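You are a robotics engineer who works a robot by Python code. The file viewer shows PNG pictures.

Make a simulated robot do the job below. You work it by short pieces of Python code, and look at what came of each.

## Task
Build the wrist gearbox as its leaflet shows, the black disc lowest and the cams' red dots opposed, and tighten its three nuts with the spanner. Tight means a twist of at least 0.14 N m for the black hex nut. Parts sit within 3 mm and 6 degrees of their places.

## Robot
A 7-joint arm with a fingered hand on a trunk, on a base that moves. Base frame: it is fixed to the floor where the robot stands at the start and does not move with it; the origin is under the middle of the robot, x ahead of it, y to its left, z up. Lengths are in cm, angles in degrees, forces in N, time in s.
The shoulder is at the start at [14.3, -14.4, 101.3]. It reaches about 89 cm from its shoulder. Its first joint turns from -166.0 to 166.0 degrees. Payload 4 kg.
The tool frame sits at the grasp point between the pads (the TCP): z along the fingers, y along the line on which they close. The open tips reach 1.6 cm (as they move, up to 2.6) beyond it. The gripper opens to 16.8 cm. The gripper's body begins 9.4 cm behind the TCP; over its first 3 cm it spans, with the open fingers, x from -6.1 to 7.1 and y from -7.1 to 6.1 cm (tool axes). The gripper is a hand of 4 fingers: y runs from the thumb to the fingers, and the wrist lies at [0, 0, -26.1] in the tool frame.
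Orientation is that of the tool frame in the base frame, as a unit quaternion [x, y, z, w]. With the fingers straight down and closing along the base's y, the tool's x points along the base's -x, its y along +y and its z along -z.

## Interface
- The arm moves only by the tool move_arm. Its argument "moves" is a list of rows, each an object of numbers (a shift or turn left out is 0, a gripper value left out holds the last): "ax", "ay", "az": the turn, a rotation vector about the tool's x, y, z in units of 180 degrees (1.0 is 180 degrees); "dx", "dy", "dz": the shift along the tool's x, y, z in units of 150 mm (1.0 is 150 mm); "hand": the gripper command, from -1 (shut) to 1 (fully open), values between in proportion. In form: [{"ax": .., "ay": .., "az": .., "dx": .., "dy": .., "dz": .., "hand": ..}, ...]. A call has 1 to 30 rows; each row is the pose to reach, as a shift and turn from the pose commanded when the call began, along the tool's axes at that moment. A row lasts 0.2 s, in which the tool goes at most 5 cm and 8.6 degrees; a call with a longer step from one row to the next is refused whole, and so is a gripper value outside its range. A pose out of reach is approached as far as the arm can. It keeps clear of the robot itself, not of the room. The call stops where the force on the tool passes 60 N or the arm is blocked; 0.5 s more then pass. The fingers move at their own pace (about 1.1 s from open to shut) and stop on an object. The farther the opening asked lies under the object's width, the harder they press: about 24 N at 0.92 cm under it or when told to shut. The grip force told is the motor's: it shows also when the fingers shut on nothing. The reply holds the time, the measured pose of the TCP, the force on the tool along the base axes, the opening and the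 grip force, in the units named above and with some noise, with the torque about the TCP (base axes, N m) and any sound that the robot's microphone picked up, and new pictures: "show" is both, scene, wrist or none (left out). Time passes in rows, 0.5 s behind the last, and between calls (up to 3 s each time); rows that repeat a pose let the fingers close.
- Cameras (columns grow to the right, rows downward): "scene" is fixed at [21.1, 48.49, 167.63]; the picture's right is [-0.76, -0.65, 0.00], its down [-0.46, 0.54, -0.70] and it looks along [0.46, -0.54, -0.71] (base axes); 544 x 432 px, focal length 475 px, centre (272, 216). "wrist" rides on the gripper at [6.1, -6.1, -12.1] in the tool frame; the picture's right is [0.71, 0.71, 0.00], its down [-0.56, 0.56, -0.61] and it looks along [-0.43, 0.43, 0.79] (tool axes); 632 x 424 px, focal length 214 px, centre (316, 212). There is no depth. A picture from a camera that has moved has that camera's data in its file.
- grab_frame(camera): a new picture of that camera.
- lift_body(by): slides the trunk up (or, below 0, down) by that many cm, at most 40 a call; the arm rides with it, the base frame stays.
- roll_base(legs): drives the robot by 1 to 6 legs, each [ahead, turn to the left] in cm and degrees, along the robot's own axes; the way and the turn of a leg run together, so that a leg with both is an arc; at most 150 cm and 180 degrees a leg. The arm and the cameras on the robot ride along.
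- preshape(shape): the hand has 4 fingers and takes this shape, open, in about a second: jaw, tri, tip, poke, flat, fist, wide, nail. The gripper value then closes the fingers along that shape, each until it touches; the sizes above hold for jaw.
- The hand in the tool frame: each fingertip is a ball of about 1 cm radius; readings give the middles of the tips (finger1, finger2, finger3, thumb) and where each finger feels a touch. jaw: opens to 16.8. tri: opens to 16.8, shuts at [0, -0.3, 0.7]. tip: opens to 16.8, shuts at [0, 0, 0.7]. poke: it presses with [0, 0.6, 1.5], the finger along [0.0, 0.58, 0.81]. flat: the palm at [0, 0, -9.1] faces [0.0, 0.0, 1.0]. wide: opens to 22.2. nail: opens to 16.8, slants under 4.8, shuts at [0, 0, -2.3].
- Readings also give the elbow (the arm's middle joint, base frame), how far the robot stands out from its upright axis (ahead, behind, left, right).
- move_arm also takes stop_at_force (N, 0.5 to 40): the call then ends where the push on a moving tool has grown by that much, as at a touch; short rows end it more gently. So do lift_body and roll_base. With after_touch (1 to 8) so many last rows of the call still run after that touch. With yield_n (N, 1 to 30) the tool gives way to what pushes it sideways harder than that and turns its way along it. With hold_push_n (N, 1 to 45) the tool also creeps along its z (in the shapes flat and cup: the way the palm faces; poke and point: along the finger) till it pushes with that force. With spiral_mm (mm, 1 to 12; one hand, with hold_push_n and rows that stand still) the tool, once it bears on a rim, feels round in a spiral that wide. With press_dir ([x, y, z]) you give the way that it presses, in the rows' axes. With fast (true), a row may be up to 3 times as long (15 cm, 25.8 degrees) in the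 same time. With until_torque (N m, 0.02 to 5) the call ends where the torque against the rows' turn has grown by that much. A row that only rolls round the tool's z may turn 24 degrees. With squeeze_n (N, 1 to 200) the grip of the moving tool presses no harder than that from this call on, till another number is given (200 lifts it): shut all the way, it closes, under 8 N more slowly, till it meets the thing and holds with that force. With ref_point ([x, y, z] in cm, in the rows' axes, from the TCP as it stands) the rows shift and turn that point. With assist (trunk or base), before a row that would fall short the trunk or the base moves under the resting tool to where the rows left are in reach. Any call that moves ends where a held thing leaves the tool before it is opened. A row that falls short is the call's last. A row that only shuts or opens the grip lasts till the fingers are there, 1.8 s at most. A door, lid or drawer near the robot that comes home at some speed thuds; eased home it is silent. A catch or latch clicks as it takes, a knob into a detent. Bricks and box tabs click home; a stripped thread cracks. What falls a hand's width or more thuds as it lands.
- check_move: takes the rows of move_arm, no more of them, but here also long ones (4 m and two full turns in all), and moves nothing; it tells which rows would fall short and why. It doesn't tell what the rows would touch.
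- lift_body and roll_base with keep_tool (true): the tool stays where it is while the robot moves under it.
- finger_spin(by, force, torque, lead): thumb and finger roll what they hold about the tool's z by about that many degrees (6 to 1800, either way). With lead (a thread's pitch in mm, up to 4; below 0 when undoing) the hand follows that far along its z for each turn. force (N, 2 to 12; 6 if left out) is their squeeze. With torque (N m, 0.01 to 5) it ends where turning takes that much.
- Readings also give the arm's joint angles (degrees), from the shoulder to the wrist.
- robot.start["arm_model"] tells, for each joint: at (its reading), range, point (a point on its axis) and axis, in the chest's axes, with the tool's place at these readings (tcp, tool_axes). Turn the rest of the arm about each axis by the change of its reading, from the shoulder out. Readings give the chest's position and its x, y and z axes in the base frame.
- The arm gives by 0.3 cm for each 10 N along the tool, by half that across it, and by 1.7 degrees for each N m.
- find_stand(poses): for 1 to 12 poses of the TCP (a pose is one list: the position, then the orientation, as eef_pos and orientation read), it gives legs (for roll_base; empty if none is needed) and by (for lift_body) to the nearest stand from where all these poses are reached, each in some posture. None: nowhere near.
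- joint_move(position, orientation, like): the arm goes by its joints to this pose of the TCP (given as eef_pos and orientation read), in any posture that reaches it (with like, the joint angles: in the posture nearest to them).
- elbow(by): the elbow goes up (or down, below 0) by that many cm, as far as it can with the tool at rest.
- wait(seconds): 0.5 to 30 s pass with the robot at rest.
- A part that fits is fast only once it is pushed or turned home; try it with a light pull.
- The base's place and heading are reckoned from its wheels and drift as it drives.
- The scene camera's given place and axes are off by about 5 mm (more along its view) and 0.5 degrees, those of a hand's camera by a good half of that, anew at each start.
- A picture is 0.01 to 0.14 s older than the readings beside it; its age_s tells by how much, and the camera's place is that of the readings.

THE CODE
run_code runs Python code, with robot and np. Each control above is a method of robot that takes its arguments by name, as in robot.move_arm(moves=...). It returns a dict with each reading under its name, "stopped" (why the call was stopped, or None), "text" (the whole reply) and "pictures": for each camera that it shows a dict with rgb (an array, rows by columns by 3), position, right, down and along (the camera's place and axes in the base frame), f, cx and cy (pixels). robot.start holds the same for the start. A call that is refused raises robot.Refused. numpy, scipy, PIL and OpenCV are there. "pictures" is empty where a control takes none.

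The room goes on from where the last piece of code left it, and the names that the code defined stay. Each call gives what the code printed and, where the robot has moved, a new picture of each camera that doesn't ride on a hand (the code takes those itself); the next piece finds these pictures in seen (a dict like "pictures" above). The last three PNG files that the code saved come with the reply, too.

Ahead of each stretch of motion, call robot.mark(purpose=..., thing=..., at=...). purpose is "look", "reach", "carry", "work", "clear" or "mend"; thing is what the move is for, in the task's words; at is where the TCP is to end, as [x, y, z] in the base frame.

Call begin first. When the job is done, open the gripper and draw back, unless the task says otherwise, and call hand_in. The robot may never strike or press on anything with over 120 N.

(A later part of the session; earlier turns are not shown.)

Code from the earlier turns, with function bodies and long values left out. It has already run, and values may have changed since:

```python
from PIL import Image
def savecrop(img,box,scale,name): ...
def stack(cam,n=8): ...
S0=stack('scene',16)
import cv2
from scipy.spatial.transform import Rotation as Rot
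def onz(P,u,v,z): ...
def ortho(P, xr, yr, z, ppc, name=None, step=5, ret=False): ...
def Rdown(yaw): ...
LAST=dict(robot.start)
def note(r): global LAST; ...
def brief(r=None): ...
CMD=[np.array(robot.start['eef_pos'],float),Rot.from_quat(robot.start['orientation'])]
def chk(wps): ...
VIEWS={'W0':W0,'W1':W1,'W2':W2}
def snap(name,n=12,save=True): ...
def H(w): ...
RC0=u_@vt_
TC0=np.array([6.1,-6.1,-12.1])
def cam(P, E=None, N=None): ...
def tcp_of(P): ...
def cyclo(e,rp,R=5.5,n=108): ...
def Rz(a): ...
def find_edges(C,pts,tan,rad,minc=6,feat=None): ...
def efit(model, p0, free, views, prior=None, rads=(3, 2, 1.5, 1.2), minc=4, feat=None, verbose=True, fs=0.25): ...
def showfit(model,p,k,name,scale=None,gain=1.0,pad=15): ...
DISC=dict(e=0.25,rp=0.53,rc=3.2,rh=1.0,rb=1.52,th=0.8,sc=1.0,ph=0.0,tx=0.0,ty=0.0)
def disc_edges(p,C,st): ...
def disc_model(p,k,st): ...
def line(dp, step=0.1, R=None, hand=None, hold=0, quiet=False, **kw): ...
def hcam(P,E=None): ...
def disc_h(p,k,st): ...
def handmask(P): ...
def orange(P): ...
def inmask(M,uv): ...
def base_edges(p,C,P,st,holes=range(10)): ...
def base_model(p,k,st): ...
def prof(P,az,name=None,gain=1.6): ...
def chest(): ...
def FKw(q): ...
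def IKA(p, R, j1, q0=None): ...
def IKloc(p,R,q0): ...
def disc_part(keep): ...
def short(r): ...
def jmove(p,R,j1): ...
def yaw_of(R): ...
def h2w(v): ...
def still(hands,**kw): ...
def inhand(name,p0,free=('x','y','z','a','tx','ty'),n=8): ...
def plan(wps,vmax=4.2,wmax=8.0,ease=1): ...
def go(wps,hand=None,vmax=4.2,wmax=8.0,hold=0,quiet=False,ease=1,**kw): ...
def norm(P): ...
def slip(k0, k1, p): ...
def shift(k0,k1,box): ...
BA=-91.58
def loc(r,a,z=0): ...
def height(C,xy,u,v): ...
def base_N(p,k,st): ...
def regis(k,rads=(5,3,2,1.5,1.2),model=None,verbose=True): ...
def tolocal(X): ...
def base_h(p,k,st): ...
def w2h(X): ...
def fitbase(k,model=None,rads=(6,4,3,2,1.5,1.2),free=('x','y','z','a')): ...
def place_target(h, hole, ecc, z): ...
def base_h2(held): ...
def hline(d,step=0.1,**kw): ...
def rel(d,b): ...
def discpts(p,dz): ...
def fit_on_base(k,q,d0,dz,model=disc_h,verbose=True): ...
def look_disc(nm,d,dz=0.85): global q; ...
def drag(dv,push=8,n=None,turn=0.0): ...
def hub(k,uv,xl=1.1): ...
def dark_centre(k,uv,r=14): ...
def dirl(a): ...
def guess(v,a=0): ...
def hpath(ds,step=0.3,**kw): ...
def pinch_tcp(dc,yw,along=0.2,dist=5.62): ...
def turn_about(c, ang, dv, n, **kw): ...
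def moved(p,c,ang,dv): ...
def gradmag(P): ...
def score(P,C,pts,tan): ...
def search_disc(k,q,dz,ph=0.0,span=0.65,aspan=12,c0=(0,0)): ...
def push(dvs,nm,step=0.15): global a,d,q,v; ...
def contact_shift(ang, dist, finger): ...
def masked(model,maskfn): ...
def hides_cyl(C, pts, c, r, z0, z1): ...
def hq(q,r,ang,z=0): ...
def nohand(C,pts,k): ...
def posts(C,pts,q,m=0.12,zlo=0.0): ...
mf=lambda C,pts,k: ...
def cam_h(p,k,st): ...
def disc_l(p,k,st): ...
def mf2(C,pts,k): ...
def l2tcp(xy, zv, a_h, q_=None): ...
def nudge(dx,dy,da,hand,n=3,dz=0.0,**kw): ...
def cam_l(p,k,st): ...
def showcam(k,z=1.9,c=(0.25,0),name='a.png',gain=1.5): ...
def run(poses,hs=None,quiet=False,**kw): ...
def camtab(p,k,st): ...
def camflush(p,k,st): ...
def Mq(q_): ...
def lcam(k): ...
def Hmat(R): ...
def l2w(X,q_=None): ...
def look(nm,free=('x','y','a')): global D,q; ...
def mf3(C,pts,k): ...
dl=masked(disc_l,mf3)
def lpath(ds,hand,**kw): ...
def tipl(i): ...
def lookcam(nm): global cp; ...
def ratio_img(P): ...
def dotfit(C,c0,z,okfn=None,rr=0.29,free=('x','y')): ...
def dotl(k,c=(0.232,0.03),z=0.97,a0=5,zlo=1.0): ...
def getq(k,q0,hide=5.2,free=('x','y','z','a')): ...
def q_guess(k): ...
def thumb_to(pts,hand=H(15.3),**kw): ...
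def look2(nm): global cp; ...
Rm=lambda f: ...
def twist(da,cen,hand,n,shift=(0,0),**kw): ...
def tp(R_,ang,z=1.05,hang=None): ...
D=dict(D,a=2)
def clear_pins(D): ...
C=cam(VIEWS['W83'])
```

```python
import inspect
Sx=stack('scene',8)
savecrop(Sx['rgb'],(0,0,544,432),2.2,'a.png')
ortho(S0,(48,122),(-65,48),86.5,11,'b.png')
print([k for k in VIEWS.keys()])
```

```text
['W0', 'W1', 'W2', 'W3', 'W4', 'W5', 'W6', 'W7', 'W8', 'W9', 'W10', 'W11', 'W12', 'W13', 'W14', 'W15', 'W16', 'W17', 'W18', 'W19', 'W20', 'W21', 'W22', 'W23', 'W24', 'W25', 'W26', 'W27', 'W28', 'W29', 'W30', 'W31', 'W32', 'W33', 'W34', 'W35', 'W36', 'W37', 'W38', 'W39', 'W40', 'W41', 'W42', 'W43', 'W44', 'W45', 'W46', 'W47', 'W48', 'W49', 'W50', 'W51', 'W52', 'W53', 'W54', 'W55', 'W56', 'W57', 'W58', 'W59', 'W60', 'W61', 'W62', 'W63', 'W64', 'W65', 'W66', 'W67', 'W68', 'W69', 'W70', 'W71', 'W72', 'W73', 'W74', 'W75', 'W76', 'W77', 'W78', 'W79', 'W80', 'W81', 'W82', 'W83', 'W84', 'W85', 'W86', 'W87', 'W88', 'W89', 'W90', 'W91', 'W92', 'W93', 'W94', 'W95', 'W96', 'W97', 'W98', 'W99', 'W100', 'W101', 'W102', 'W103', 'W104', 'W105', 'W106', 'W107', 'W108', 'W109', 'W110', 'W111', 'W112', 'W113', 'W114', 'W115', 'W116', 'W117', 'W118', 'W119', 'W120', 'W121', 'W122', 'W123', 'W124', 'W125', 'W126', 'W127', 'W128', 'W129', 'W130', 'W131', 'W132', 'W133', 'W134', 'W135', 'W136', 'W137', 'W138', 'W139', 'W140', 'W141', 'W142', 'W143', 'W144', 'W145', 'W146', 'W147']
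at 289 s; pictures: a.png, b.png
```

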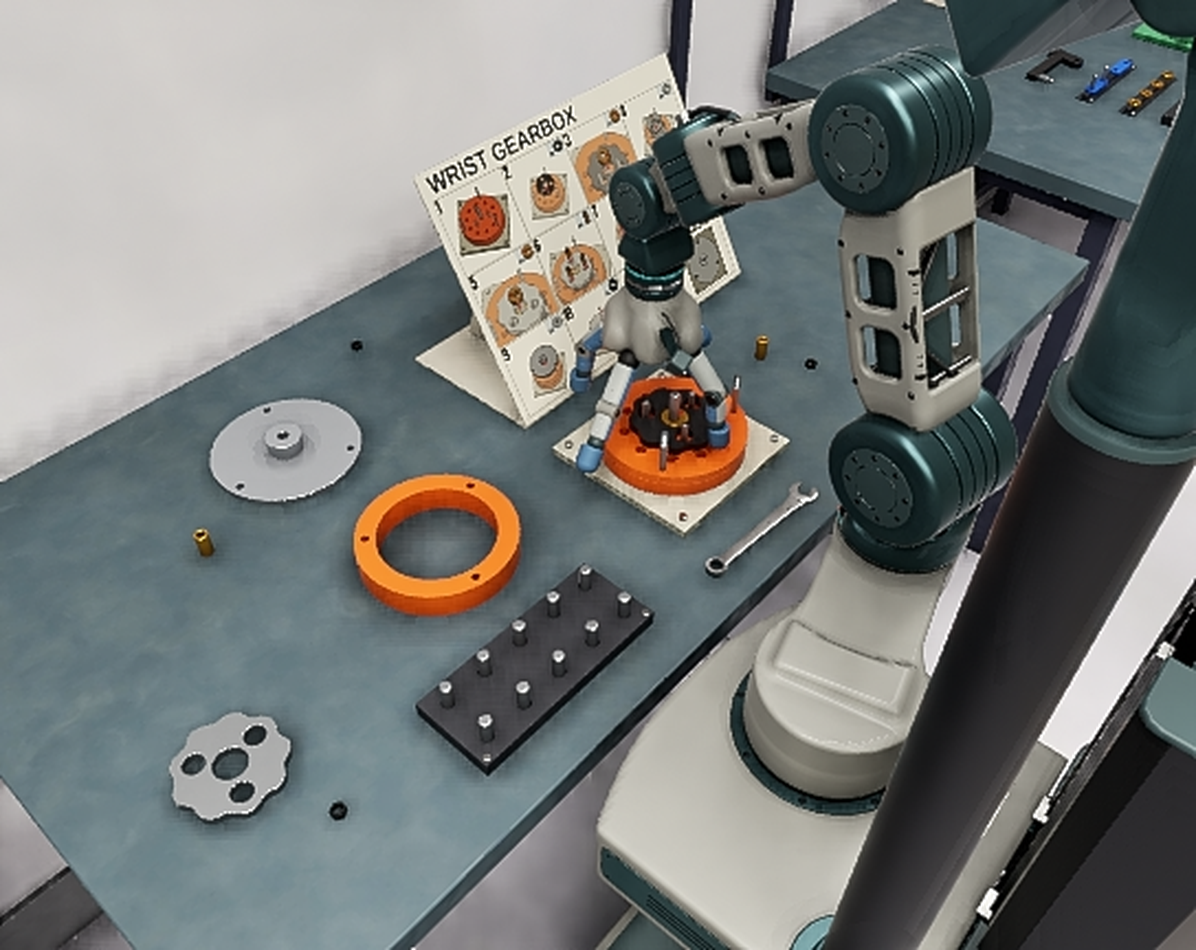

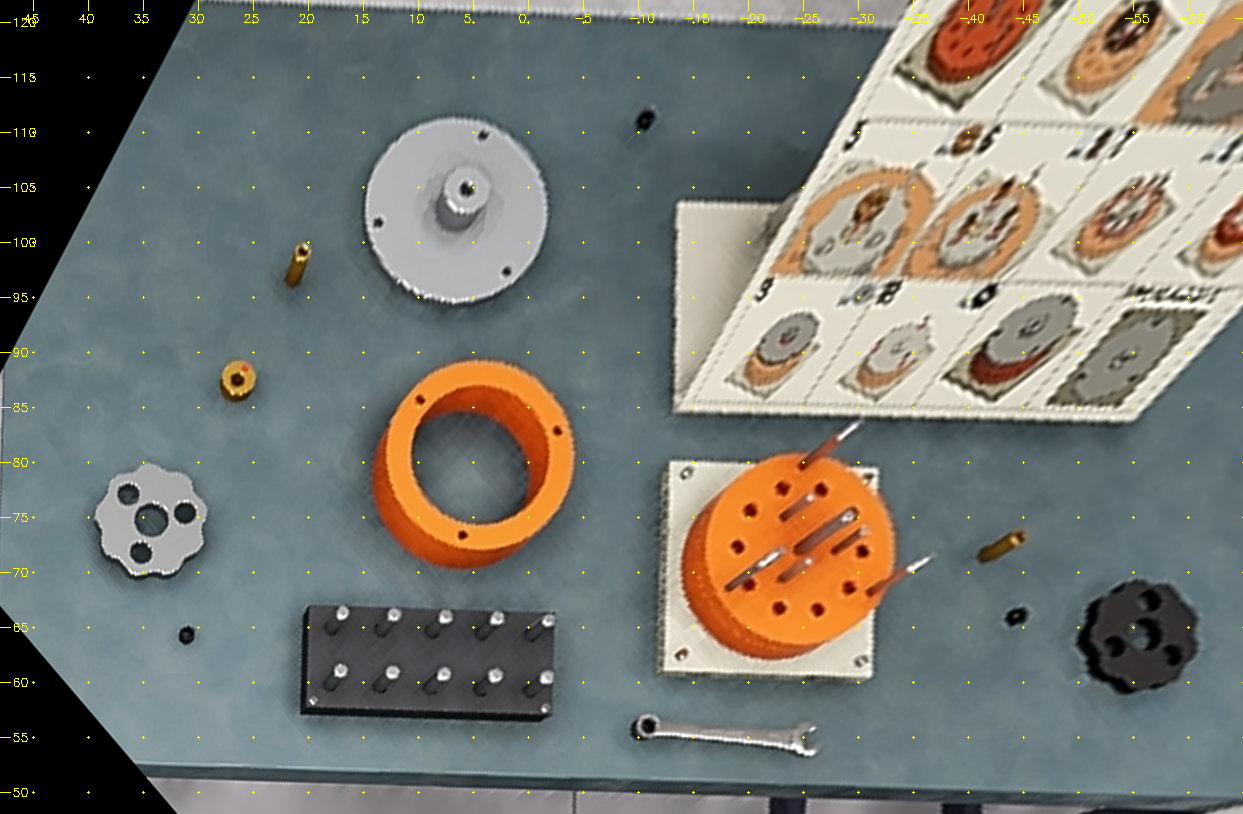

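```python
for k in ['W0','W1','W2','W3','W4','W5','W78','W79','W80','W81','W82','W83','W84']:
    P=VIEWS[k]; print(k,np.round(P['position'],1),np.round(P['along'],2))
savecrop(VIEWS['W1']['rgb'],(0,0,632,424),2,'a.png')
savecrop(VIEWS['W80']['rgb'],(0,0,632,424),2,'b.png')
savecrop(VIEWS['W82']['rgb'],(0,0,632,424),2,'c.png')
```

```text
W0 [ 31.6 -38.5 125.1] [ 0.44  0.43 -0.79]
W1 [ 37.4 -52.  118.1] [ 0.61 -0.   -0.79]
W2 [ 55.4 -51.8 118. ] [ 0.61 -0.   -0.79]
W3 [ 57.9 -51.9 104.1] [ 0.49 -0.37 -0.79]
W4 [ 57.8 -52.   99.7] [ 0.49 -0.38 -0.79]
W5 [ 58.  -52.1  99.6] [ 0.48 -0.38 -0.79]
W78 [ 78.7  23.9 102. ] [ 0.6   0.12 -0.79]
W79 [ 78.7  23.9 102. ] [ 0.6   0.12 -0.79]
W80 [78.8 28.3 99.9] [ 0.58 -0.2  -0.79]
W81 [78.8 28.4 97.4] [ 0.58 -0.2  -0.79]
W82 [78.7 28.4 97.5] [ 0.58 -0.19 -0.79]
W83 [ 78.2  25.  100.6] [ 0.61  0.04 -0.79]
W84 [78.1 25.1 99.9] [ 0.61  0.04 -0.79]
at 289 s; pictures: a.png, b.png, c.png
```

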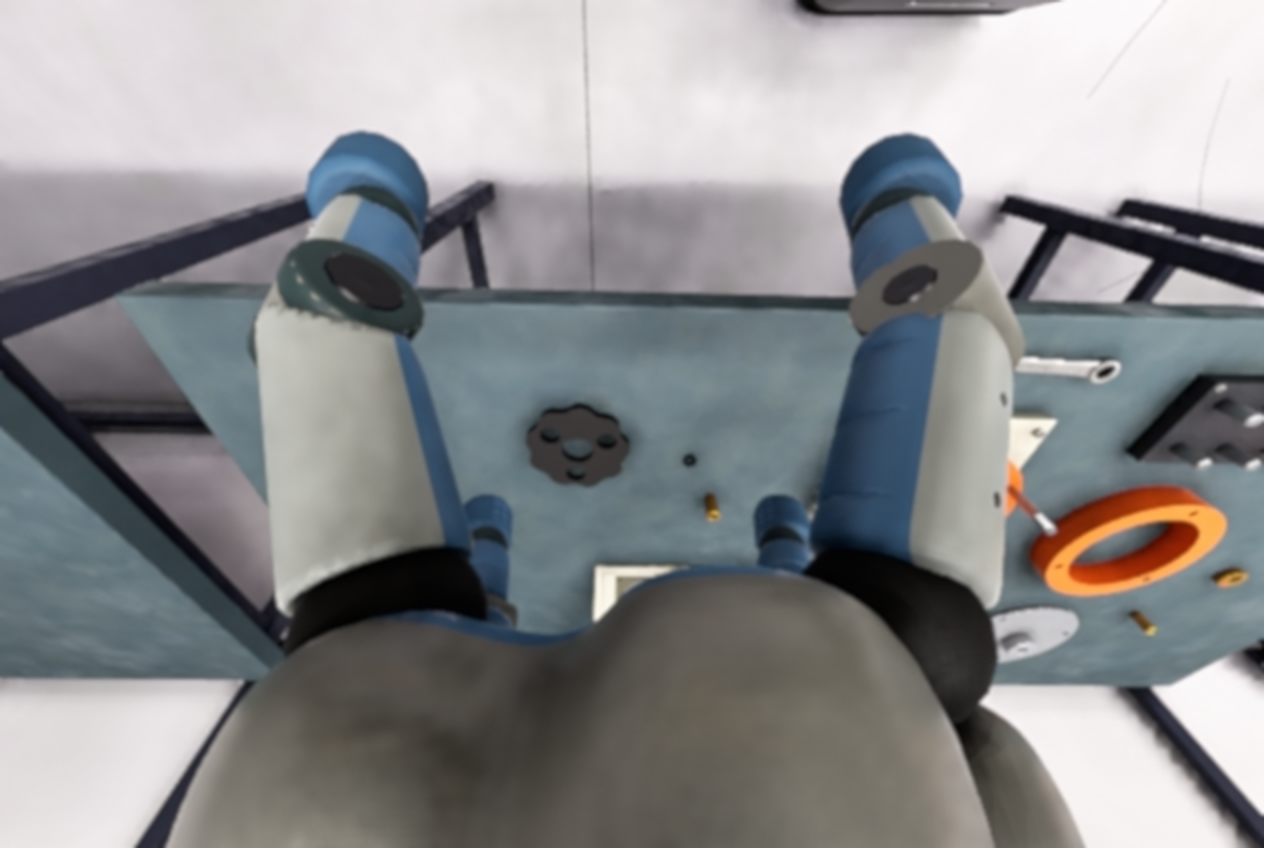

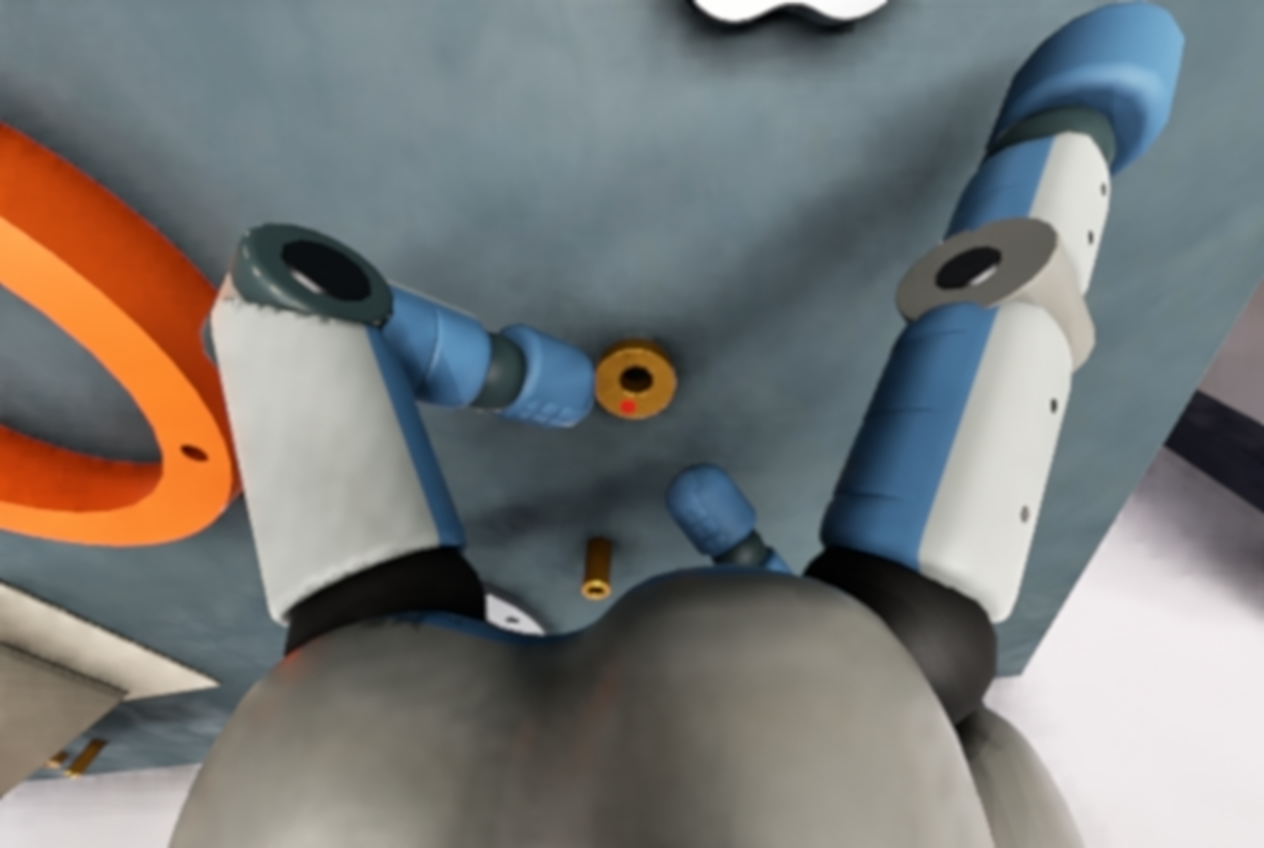

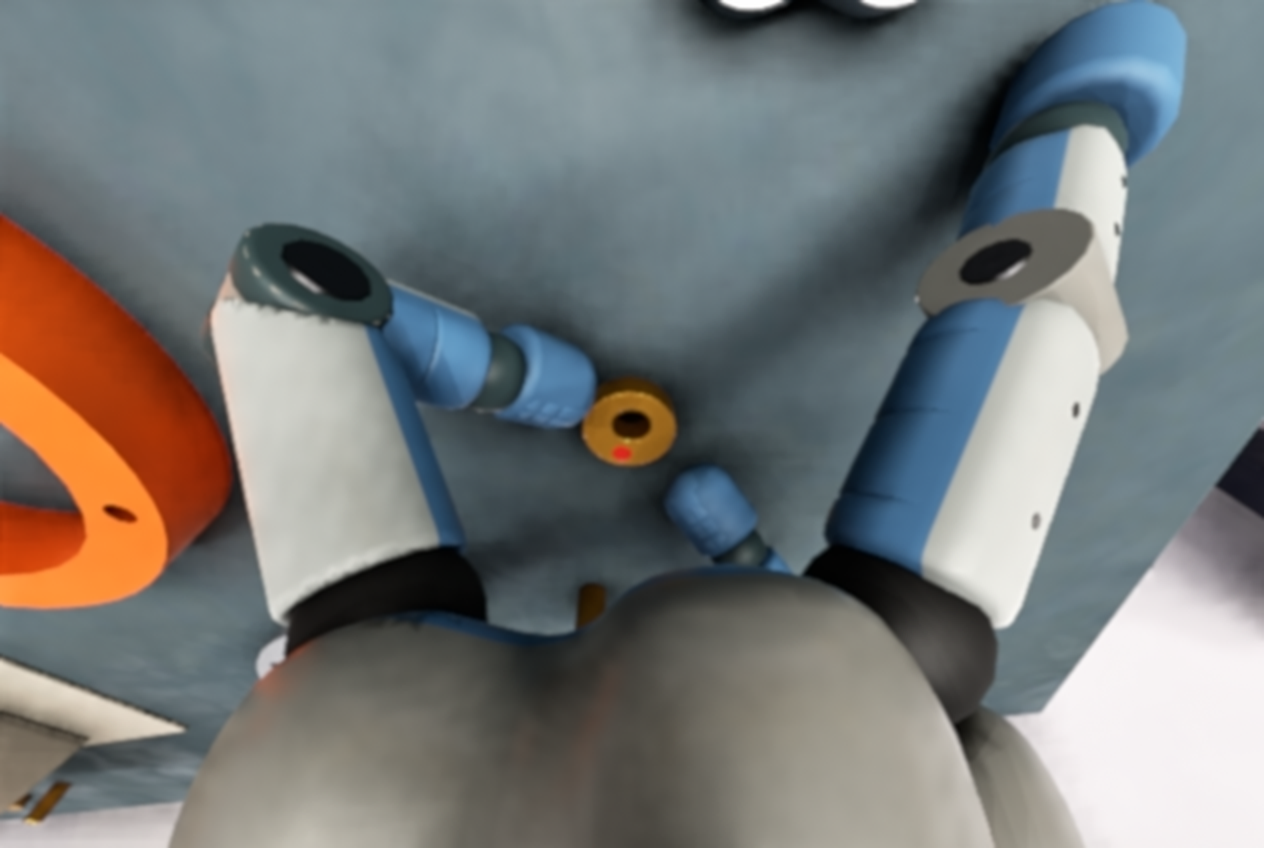

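```python
src=np.float32([[414,176],[666,54],[742,268],[527,426]])/2.2-0.5
dst=np.float32([[0,0],[1400,0],[1400,1000],[0,1000]])
Mh=cv2.getPerspectiveTransform(src,dst)
a=cv2.warpPerspective(np.asarray(S0['rgb']).astype(np.float32),Mh,(1400,1000),flags=cv2.INTER_CUBIC)
Image.fromarray(np.clip(a,0,255).astype(np.uint8)).save('a.png')
```

```text
at 289 s; pictures: a.png
```

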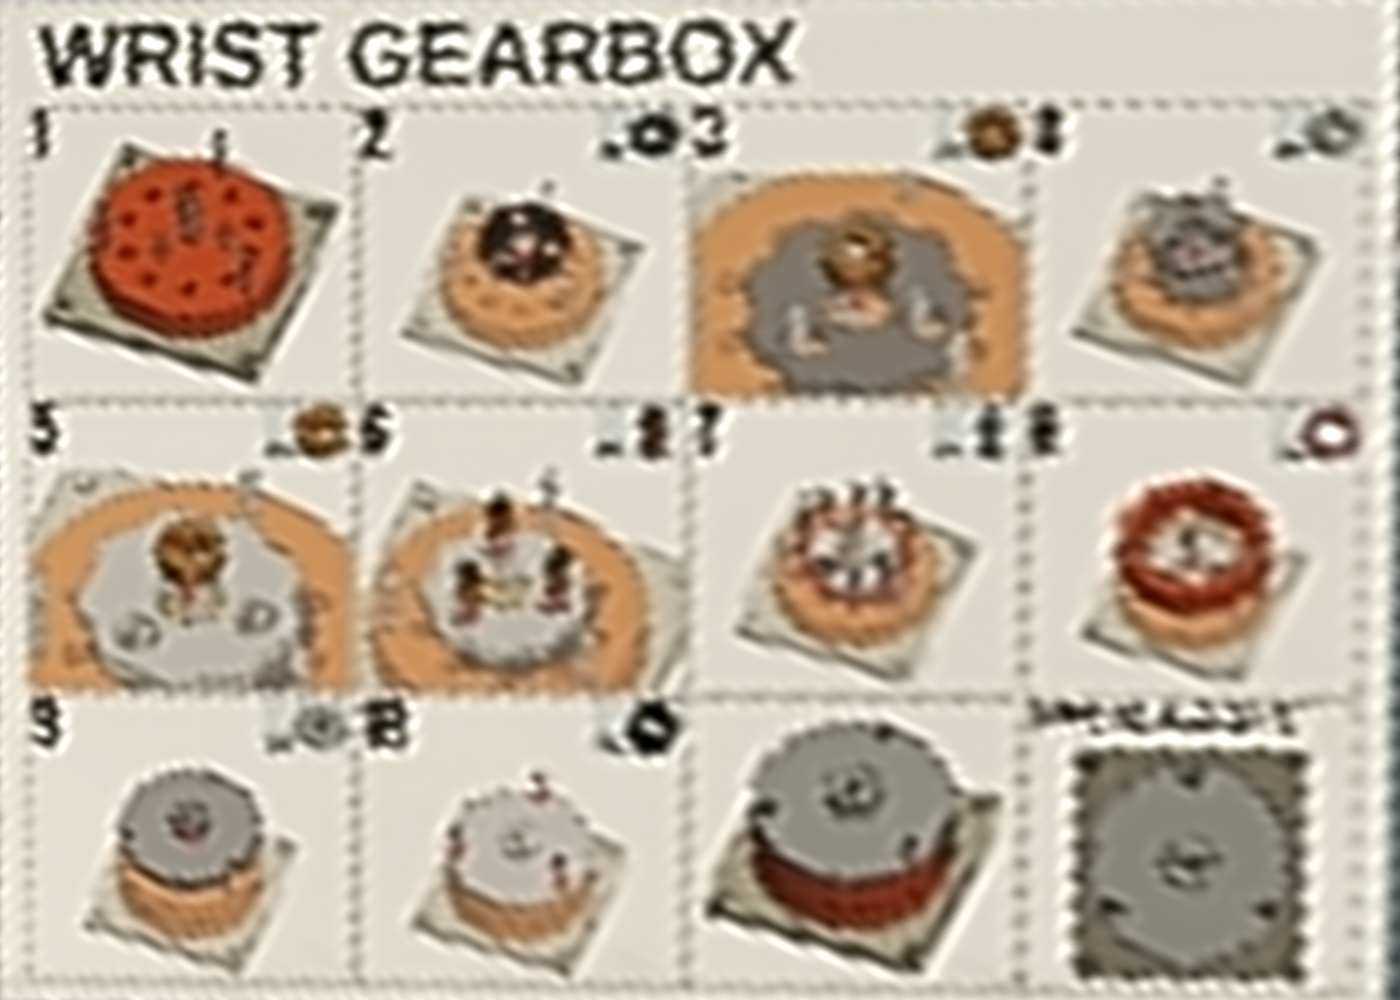

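```python
def flow(pre,wps,hand=None,vmax=4.2,wmax=8.0,ease=1,hold=0,post=(),quiet=False,**kw):
    # explicit first rows, then a planned path, then explicit last rows; hand: one value, or a function of the row's share
    c0=(CMD[0].copy(),CMD[1])
    if pre: CMD[0],CMD[1]=np.array(pre[-1][0],float),pre[-1][1]
    poses=list(pre)+(plan(wps,vmax,wmax,ease) if wps else [])+list(post); poses+=[poses[-1]]*hold
    CMD[0],CMD[1]=c0
    hs=[hand(i,len(poses)) if callable(hand) else hand for i in range(len(poses))]
    while poses:
        k=len(poses) if len(poses)<=30 else min(30,(len(poses)+1)//2)
        r=run(poses[:k],hs[:k],quiet=True,**kw); poses,hs=poses[k:],hs[k:]
        if r['stopped'] or short(r): return r
    if not quiet: brief(r)
    return r
p0,R0=CMD[0].copy(),CMD[1]
b=Rz(BA)@np.array([0.05,-0.5,0])
pre=[(p0+0.6*b+[0,0,0.1],R0),(p0+b+[0,0,0.8],R0),(p0+b+[0,0,3.2],R0)]
GD=np.array([74.2,33.6,90.4])
wps=[(np.array([p0[0]-0.5,p0[1],98.2]),R0),(np.array([73,-2,98.2]),Rdown(-62)),(np.array([74.0,29,94.0]),Rdown(-33)),(GD,Rdown(-31))]
chk(pre+wps)
robot.mark(purpose='clear',thing='black disc',at=[float(p0[0]-0.5),float(p0[1]),98.2])
r=run(pre+[(np.array([p0[0]-0.5,p0[1],97.4]),R0)],[None]*4)
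```

```text
every row is in reach
fingertips at the last pose, as now bent (base frame): [[63.1, 40.0, 91.8], [78.1, 41.1, 89.8], [84.4, 27.4, 91.7], [69.4, 26.3, 89.8]]
t 290.0 pos [72.46, -22.03, 97.29] yaw -81.2 tilt 0.3 F [0.0, -0.6, 0.4] T [-0.02, -0.01, 0.01] w 15.31 ff 0.0 stop None q [75.4, -64.1, 4.8, 114.4, -0.5, 61.1, -19.6]
    joints allow a turn about the tool's z of: [200.0, -150.0]
    stops so far: 1, the hardest at 87 N
   tips [[12.39, 0.0, -1.34], [-0.01, 8.6, 0.71], [-12.41, -0.04, -1.27], [0.03, -8.58, 0.69]]
at 290 s; pictures: scene
```

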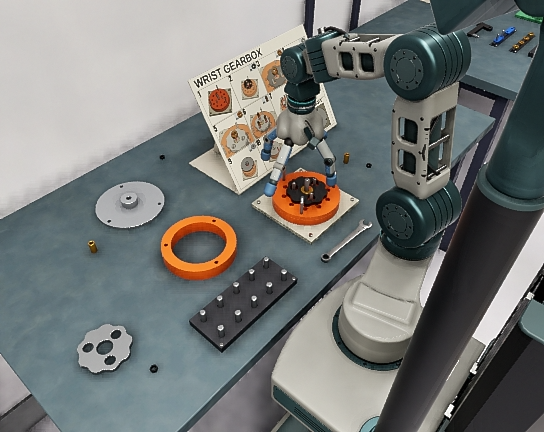

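```python
snap('W148',n=12,save=False); q=getq('W148',q_guess('W148')); D_=efit(dl,D,['x','y','a'],['W148'],minc=2,rads=(2,1.5,1.2))
robot.mark(purpose='reach',thing='grey disc',at=[74.2,33.6,88.45])
r=flow([],[(np.array([73,-2,98.0]),Rdown(-62)),(np.array([74.0,29,94.0]),Rdown(-33)),(GD,Rdown(-31))],hand=1.0)
snap('W149',n=12)
```

```text
W148 cam in tool [  6.19  -6.24 -11.93] by cmd [  6.26  -6.21 -11.87] tips [[12.39, 0.0, -1.34], [-0.01, 8.6, 0.71], [-12.41, -0.04, -1.27], [0.03, -8.58, 0.69]]
x=0.442(0.003) y=-2.526(0.003) z=-7.485(0.009) a=-10.402(0.050) | n [190] rms 0.25
x=0.221(0.004) y=0.073(0.004) a=-0.834(0.081) | n [188] rms 0.26
t 293.4 pos [73.79, 33.82, 90.54] yaw -30.7 tilt 0.2 F [-0.2, 0.1, 0.0] T [-0.01, 0.01, 0.03] w 16.78 ff 0.0 stop None q [16.8, -77.4, 33.9, 86.9, 0.0, 59.3, 1.4]
    joints allow a turn about the tool's z of: [170.0, -170.0]
    stops so far: 1, the hardest at 87 N
W149 cam in tool [  6.19  -6.12 -12.03] by cmd [  6.61  -6.14 -12.19] tips [[12.39, 0.0, -1.34], [0.02, 9.32, 0.69], [-12.41, -0.04, -1.27], [0.01, -9.36, 0.69]]
at 293 s; pictures: scene, wrist.png
```

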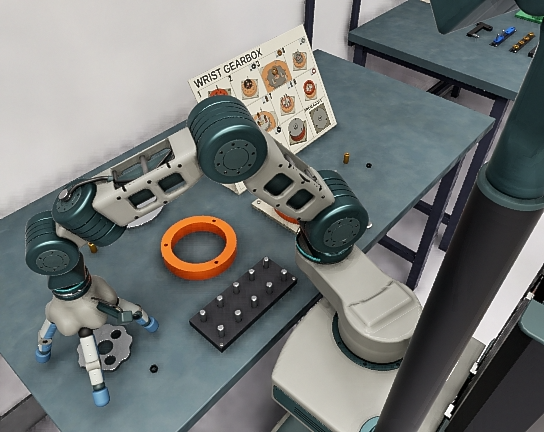

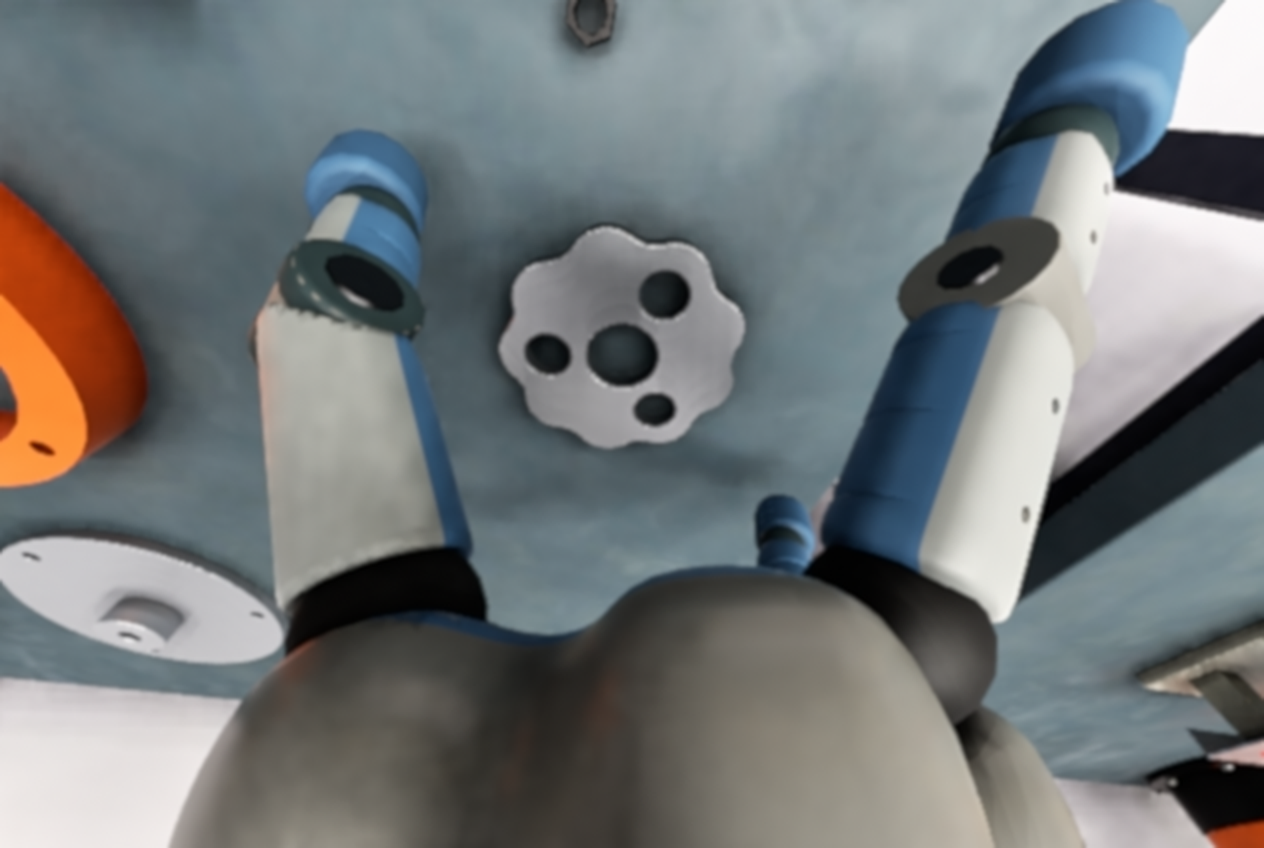

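```python
Ch=hcam(VIEWS['W149'])
zt=85.95+0.97-LAST['eef_pos'][2]
for nm,(u,v) in dict(bore=(622,354),h1=(548,354),h2=(664,294),h3=(654,409)).items():
    X=onz(Ch,u/2,v/2,zt); print(nm,np.round(X,2))
c=onz(Ch,311,177,zt); h1=onz(Ch,274,177,zt); a0=np.degrees(np.arctan2(*(h1-c)[1::-1])); print(a0)
G=efit(disc_h,dict(DISC,x=c[0],y=c[1],z=zt,a=a0,ph=20.0),['x','y','z','a'],['W149'],minc=4,rads=(4,3,2,1.5))
G=efit(disc_h,G,['x','y','z','a','ph','e','rp','rc','rh','rb'],['W149'],minc=4,rads=(2,1.5,1.2),prior=dict(z=(G['z'],0.02)))
showfit(disc_h,G,'W149','a.png')
print(CMD[0],yaw_of(CMD[1]))
```

```text
bore [ 0.25 -0.28 -3.62]
h1 [ 2.41 -2.45 -3.62]
h2 [-2.7  -0.94 -3.62]
h3 [ 1.23  2.71 -3.62]
-44.999999999999964
x=0.325(0.005) y=-0.252(0.005) z=-3.548(0.010) a=-47.039(0.080) | n [216] rms 0.29
x=0.306(0.007) y=-0.260(0.006) z=-3.548(0.015) a=-47.000(0.101) ph=20.221(0.167) e=0.241(0.005) rp=0.486(0.006) rc=3.204(0.006) rh=0.972(0.004) rb=1.528(0.005) | n [210] rms 0.21
[74.2 33.6 90.4] -31.000000000000007
at 293 s; pictures: a.png
```

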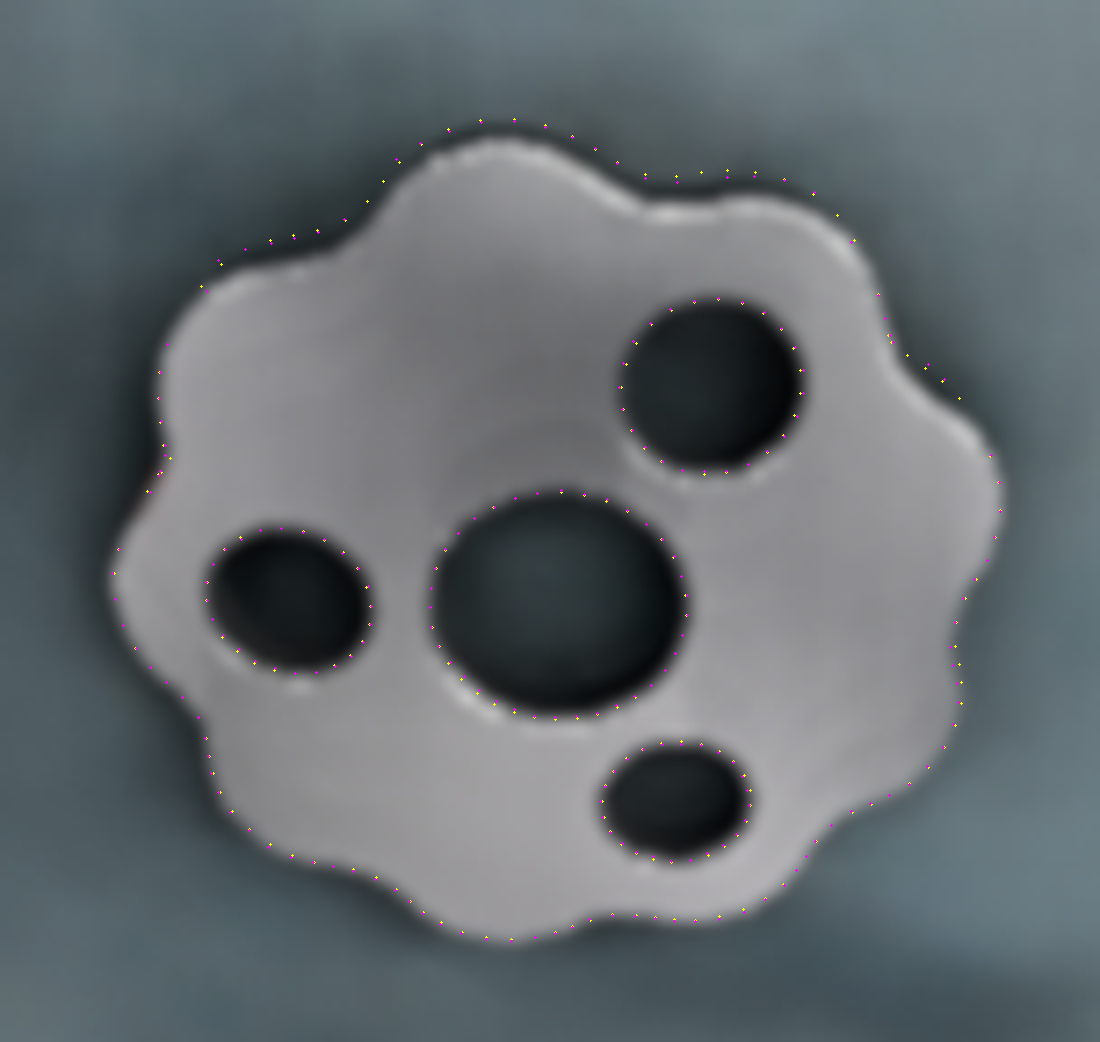

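```python
def sync2(n=12):
    rs=[robot.grab_frame(camera='wrist') for i in range(n)]
    if 'eef_pos' not in rs[0]: print(rs[0].keys()); return None
    P_=np.array([r['eef_pos'] for r in rs]); R_=Rot.from_quat([r['orientation'] for r in rs]).mean()
    print('mean',P_.mean(0).round(3),'sd',P_.std(0).round(3),'yaw %.2f'%yaw_of(R_),'was',CMD[0].round(3),'%.2f'%yaw_of(CMD[1]),'t',rs[0]['t'],rs[-1]['t'])
    CMD[0],CMD[1]=P_.mean(0),R_
    return rs
rs=sync2()
print(rs[0]['text'] if rs else '')
```

```text
dict_keys(['stopped', 'text', 'taken', 'pictures'])
at 293 s; pictures: none, as the robot has not moved
```

```python
def pose_avg(n=16):
    fr=[robot.grab_frame(camera='wrist')['pictures']['wrist'] for i in range(n)]
    Rs=[];Ps=[]
    for f in fr:
        Rg=np.stack([f['right'],f['down'],f['along']],1); u,_,vt=np.linalg.svd(Rg); Rt=(u@vt)@RC0.T
        Rs.append(Rt); Ps.append(np.array(f['position'])-Rt@TC0)
    Ps=np.array(Ps); R_=Rot.from_matrix(np.array(Rs)).mean()
    return Ps.mean(0),R_,Ps.std(0)
p_,R_,sd=pose_avg(); print(p_,sd,yaw_of(R_),np.degrees((R_.inv()*CMD[1]).as_rotvec()),TC0, LAST['eef_pos'])
p_,R_,sd=pose_avg(); print(p_,sd,yaw_of(R_),np.degrees((R_.inv()*CMD[1]).as_rotvec()))
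```

```text
[73.71 33.88 90.48] [0. 0. 0.] -30.58853435349544 [-0.07 -0.04  0.41] [  6.1  -6.1 -12.1] [73.79, 33.82, 90.54]
[73.71 33.88 90.48] [0. 0. 0.] -30.58853435349544 [-0.07 -0.04  0.41]
at 293 s; pictures: none, as the robot has not moved
```

```python
def resync():
    # two readings of the resting pose: the reply's and the camera's
    p_,R_,_=pose_avg(1); R2=Rot.from_quat(LAST['orientation'])
    CMD[0]=(p_+np.array(LAST['eef_pos']))/2; CMD[1]=Rot.from_quat([R_.as_quat(),R2.as_quat()]).mean()
resync(); print(CMD[0],yaw_of(CMD[1]))
T=h2w([0.32,-0.25,-2.0]); Rr=Rdown(yaw_of(CMD[1]))
robot.mark(purpose='reach',thing='grey disc',at=[float(x) for x in T])
r=flow([],[(T,Rr)],hand=1.0,vmax=1.2,squeeze_n=10)
G=inhand('W150',dict(G,x=0,y=0,z=-1.55)); savecrop(VIEWS['W150']['rgb'],(0,0,632,424),2,'wrist.png')
```

```text
[73.75 33.85 90.51] -30.66495031304698
t 294.5 pos [74.08, 33.38, 88.52] yaw -30.7 tilt 0.1 F [1.1, 0.3, -0.4] T [0.03, 0.0, 0.01] w 16.78 ff 0.0 stop None q [20.6, -81.0, 37.7, 85.4, 0.0, 57.0, 1.2]
    joints allow a turn about the tool's z of: [170.0, -170.0]
    stops so far: 1, the hardest at 87 N
x=-0.078(0.005) y=-0.004(0.005) z=-1.515(0.010) a=-47.156(0.082) tx=-0.038(0.121) ty=-0.496(0.125) | n [210] rms 0.23
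at 294 s; pictures: scene, wrist.png
```

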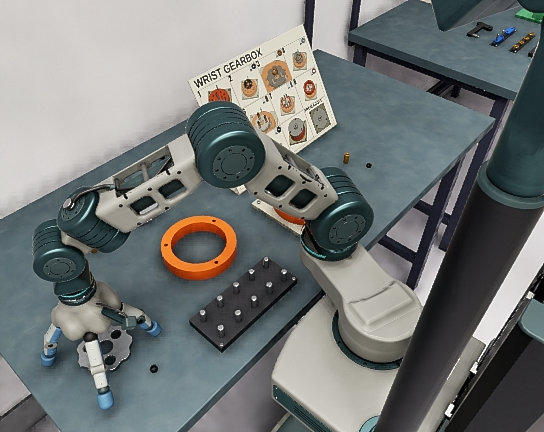

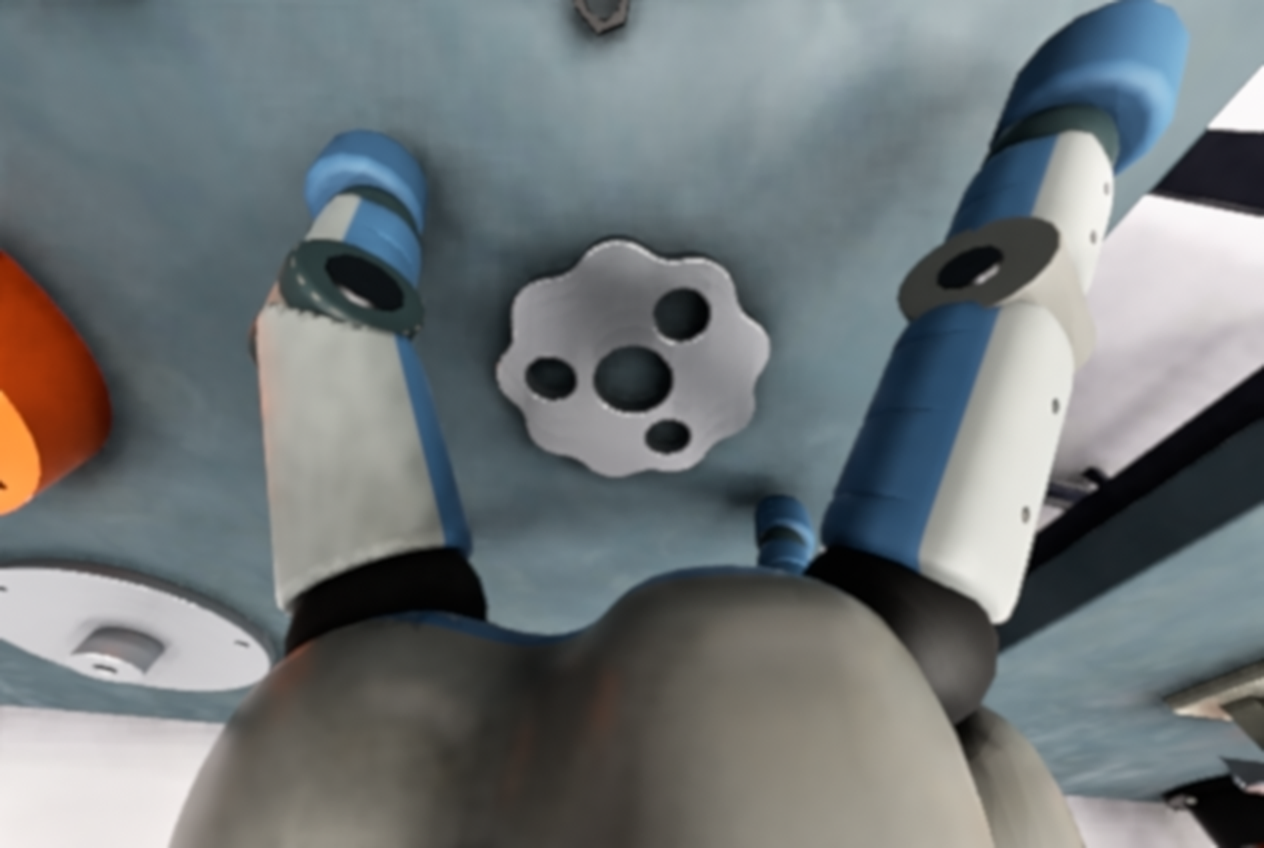

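```python
try:
    r=note(robot.preshape(shape='flat')); print(r['text'])
    G=inhand('W151',G); savecrop(VIEWS['W151']['rgb'],(0,0,632,424),2,'wrist.png')
except robot.Refused as e: print('refused',e)
```

```text
t: 295.4
eef_pos: [74.0, 33.43, 88.86]
orientation: [0.263, 0.965, 0.008, 0.002]
ft_force: [-0.5, -2.5, 16.9]
ft_torque: [-0.22, 0.12, -0.02]
grip_width: 0.01
finger_force: 0.0
shape: flat
fingertips: [[3.34, 0.0, 1.86], [0.03, 4.43, 1.96], [-3.25, 0.05, 1.86], [0.01, 2.34, -0.44]]
touch: [[4.04, -0.52, 2.86], [0.14, 3.7, 1.89], [-3.95, -0.48, 2.81], -]
joint angles: [21.2, -81.6, 37.1, 85.8, 0.0, 56.1, 1.2]
elbow: [60.84, 10.77, 127.38]
trunk travel left (down, up): [-56.8, 2.2]
robot x, y, heading: [30.34, 0.07, 0.2]
stands out: [49.3, 25.5, 39.0, 26.7]
chest position: [30.34, -0.01, 108.66]
chest axes: [[1.0, 0.0026, 0.0003], [-0.0026, 1.0, 0.0004], [-0.0003, -0.0004, 1.0]]
stops so far: 1, the hardest at 87 N
x=-0.015(0.011) y=0.004(0.014) z=-1.539(0.030) a=-42.698(0.164) tx=-4.336(0.296) ty=1.983(0.258) | n [71] rms 0.36
at 295 s; pictures: scene, wrist.png
```

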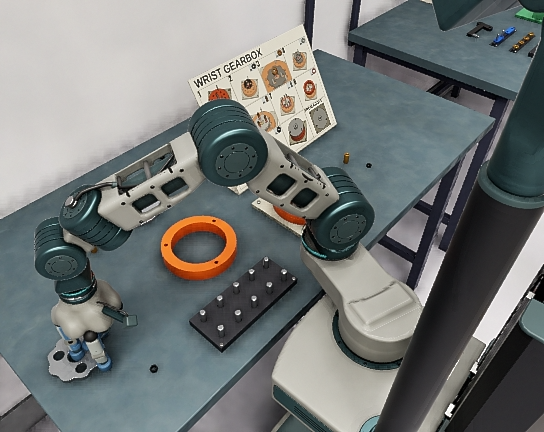

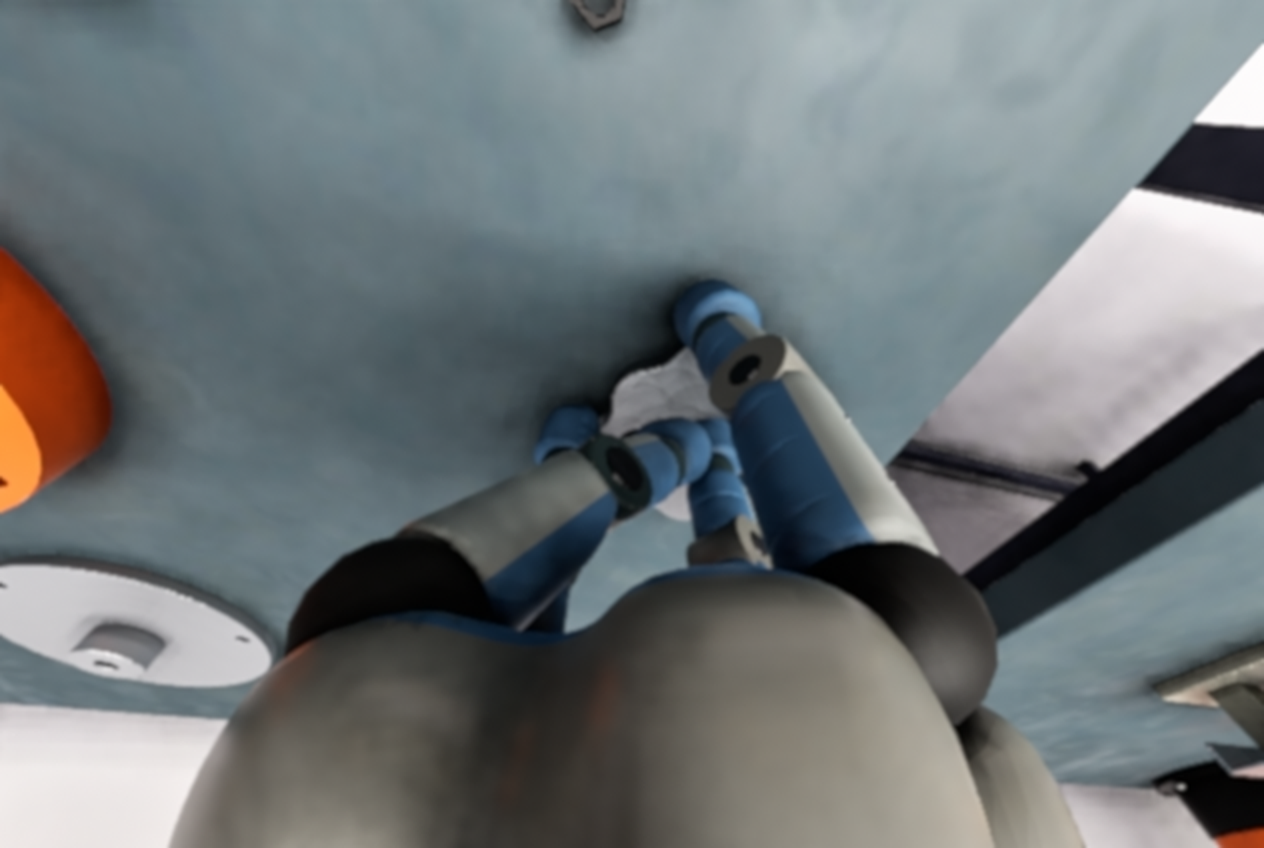

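```python
Sx=stack('scene',12)
ortho(Sx,(48,92),(15,50),86.9,24,'a.png')
ortho(hcam(VIEWS['W151']),(-12,12),(-10,16),-1.85,38,'b.png',step=2)
Cw=cam(VIEWS['W149'])
for uv in [(1218,3),(1112,137)]: print(onz(Cw,uv[0]/2,uv[1]/2,85.95))
Cw=cam(VIEWS['W151'])
for uv in [(1262,45),(1140,185),(905,447)]: print(onz(Cw,uv[0]/2,uv[1]/2,85.95))
```

```text
[59.39 47.13 85.95]
[62.62 47.12 85.95]
[60.7  46.93 85.95]
[64.02 46.96 85.95]
[75.12 46.76 85.95]
at 295 s; pictures: a.png, b.png
```

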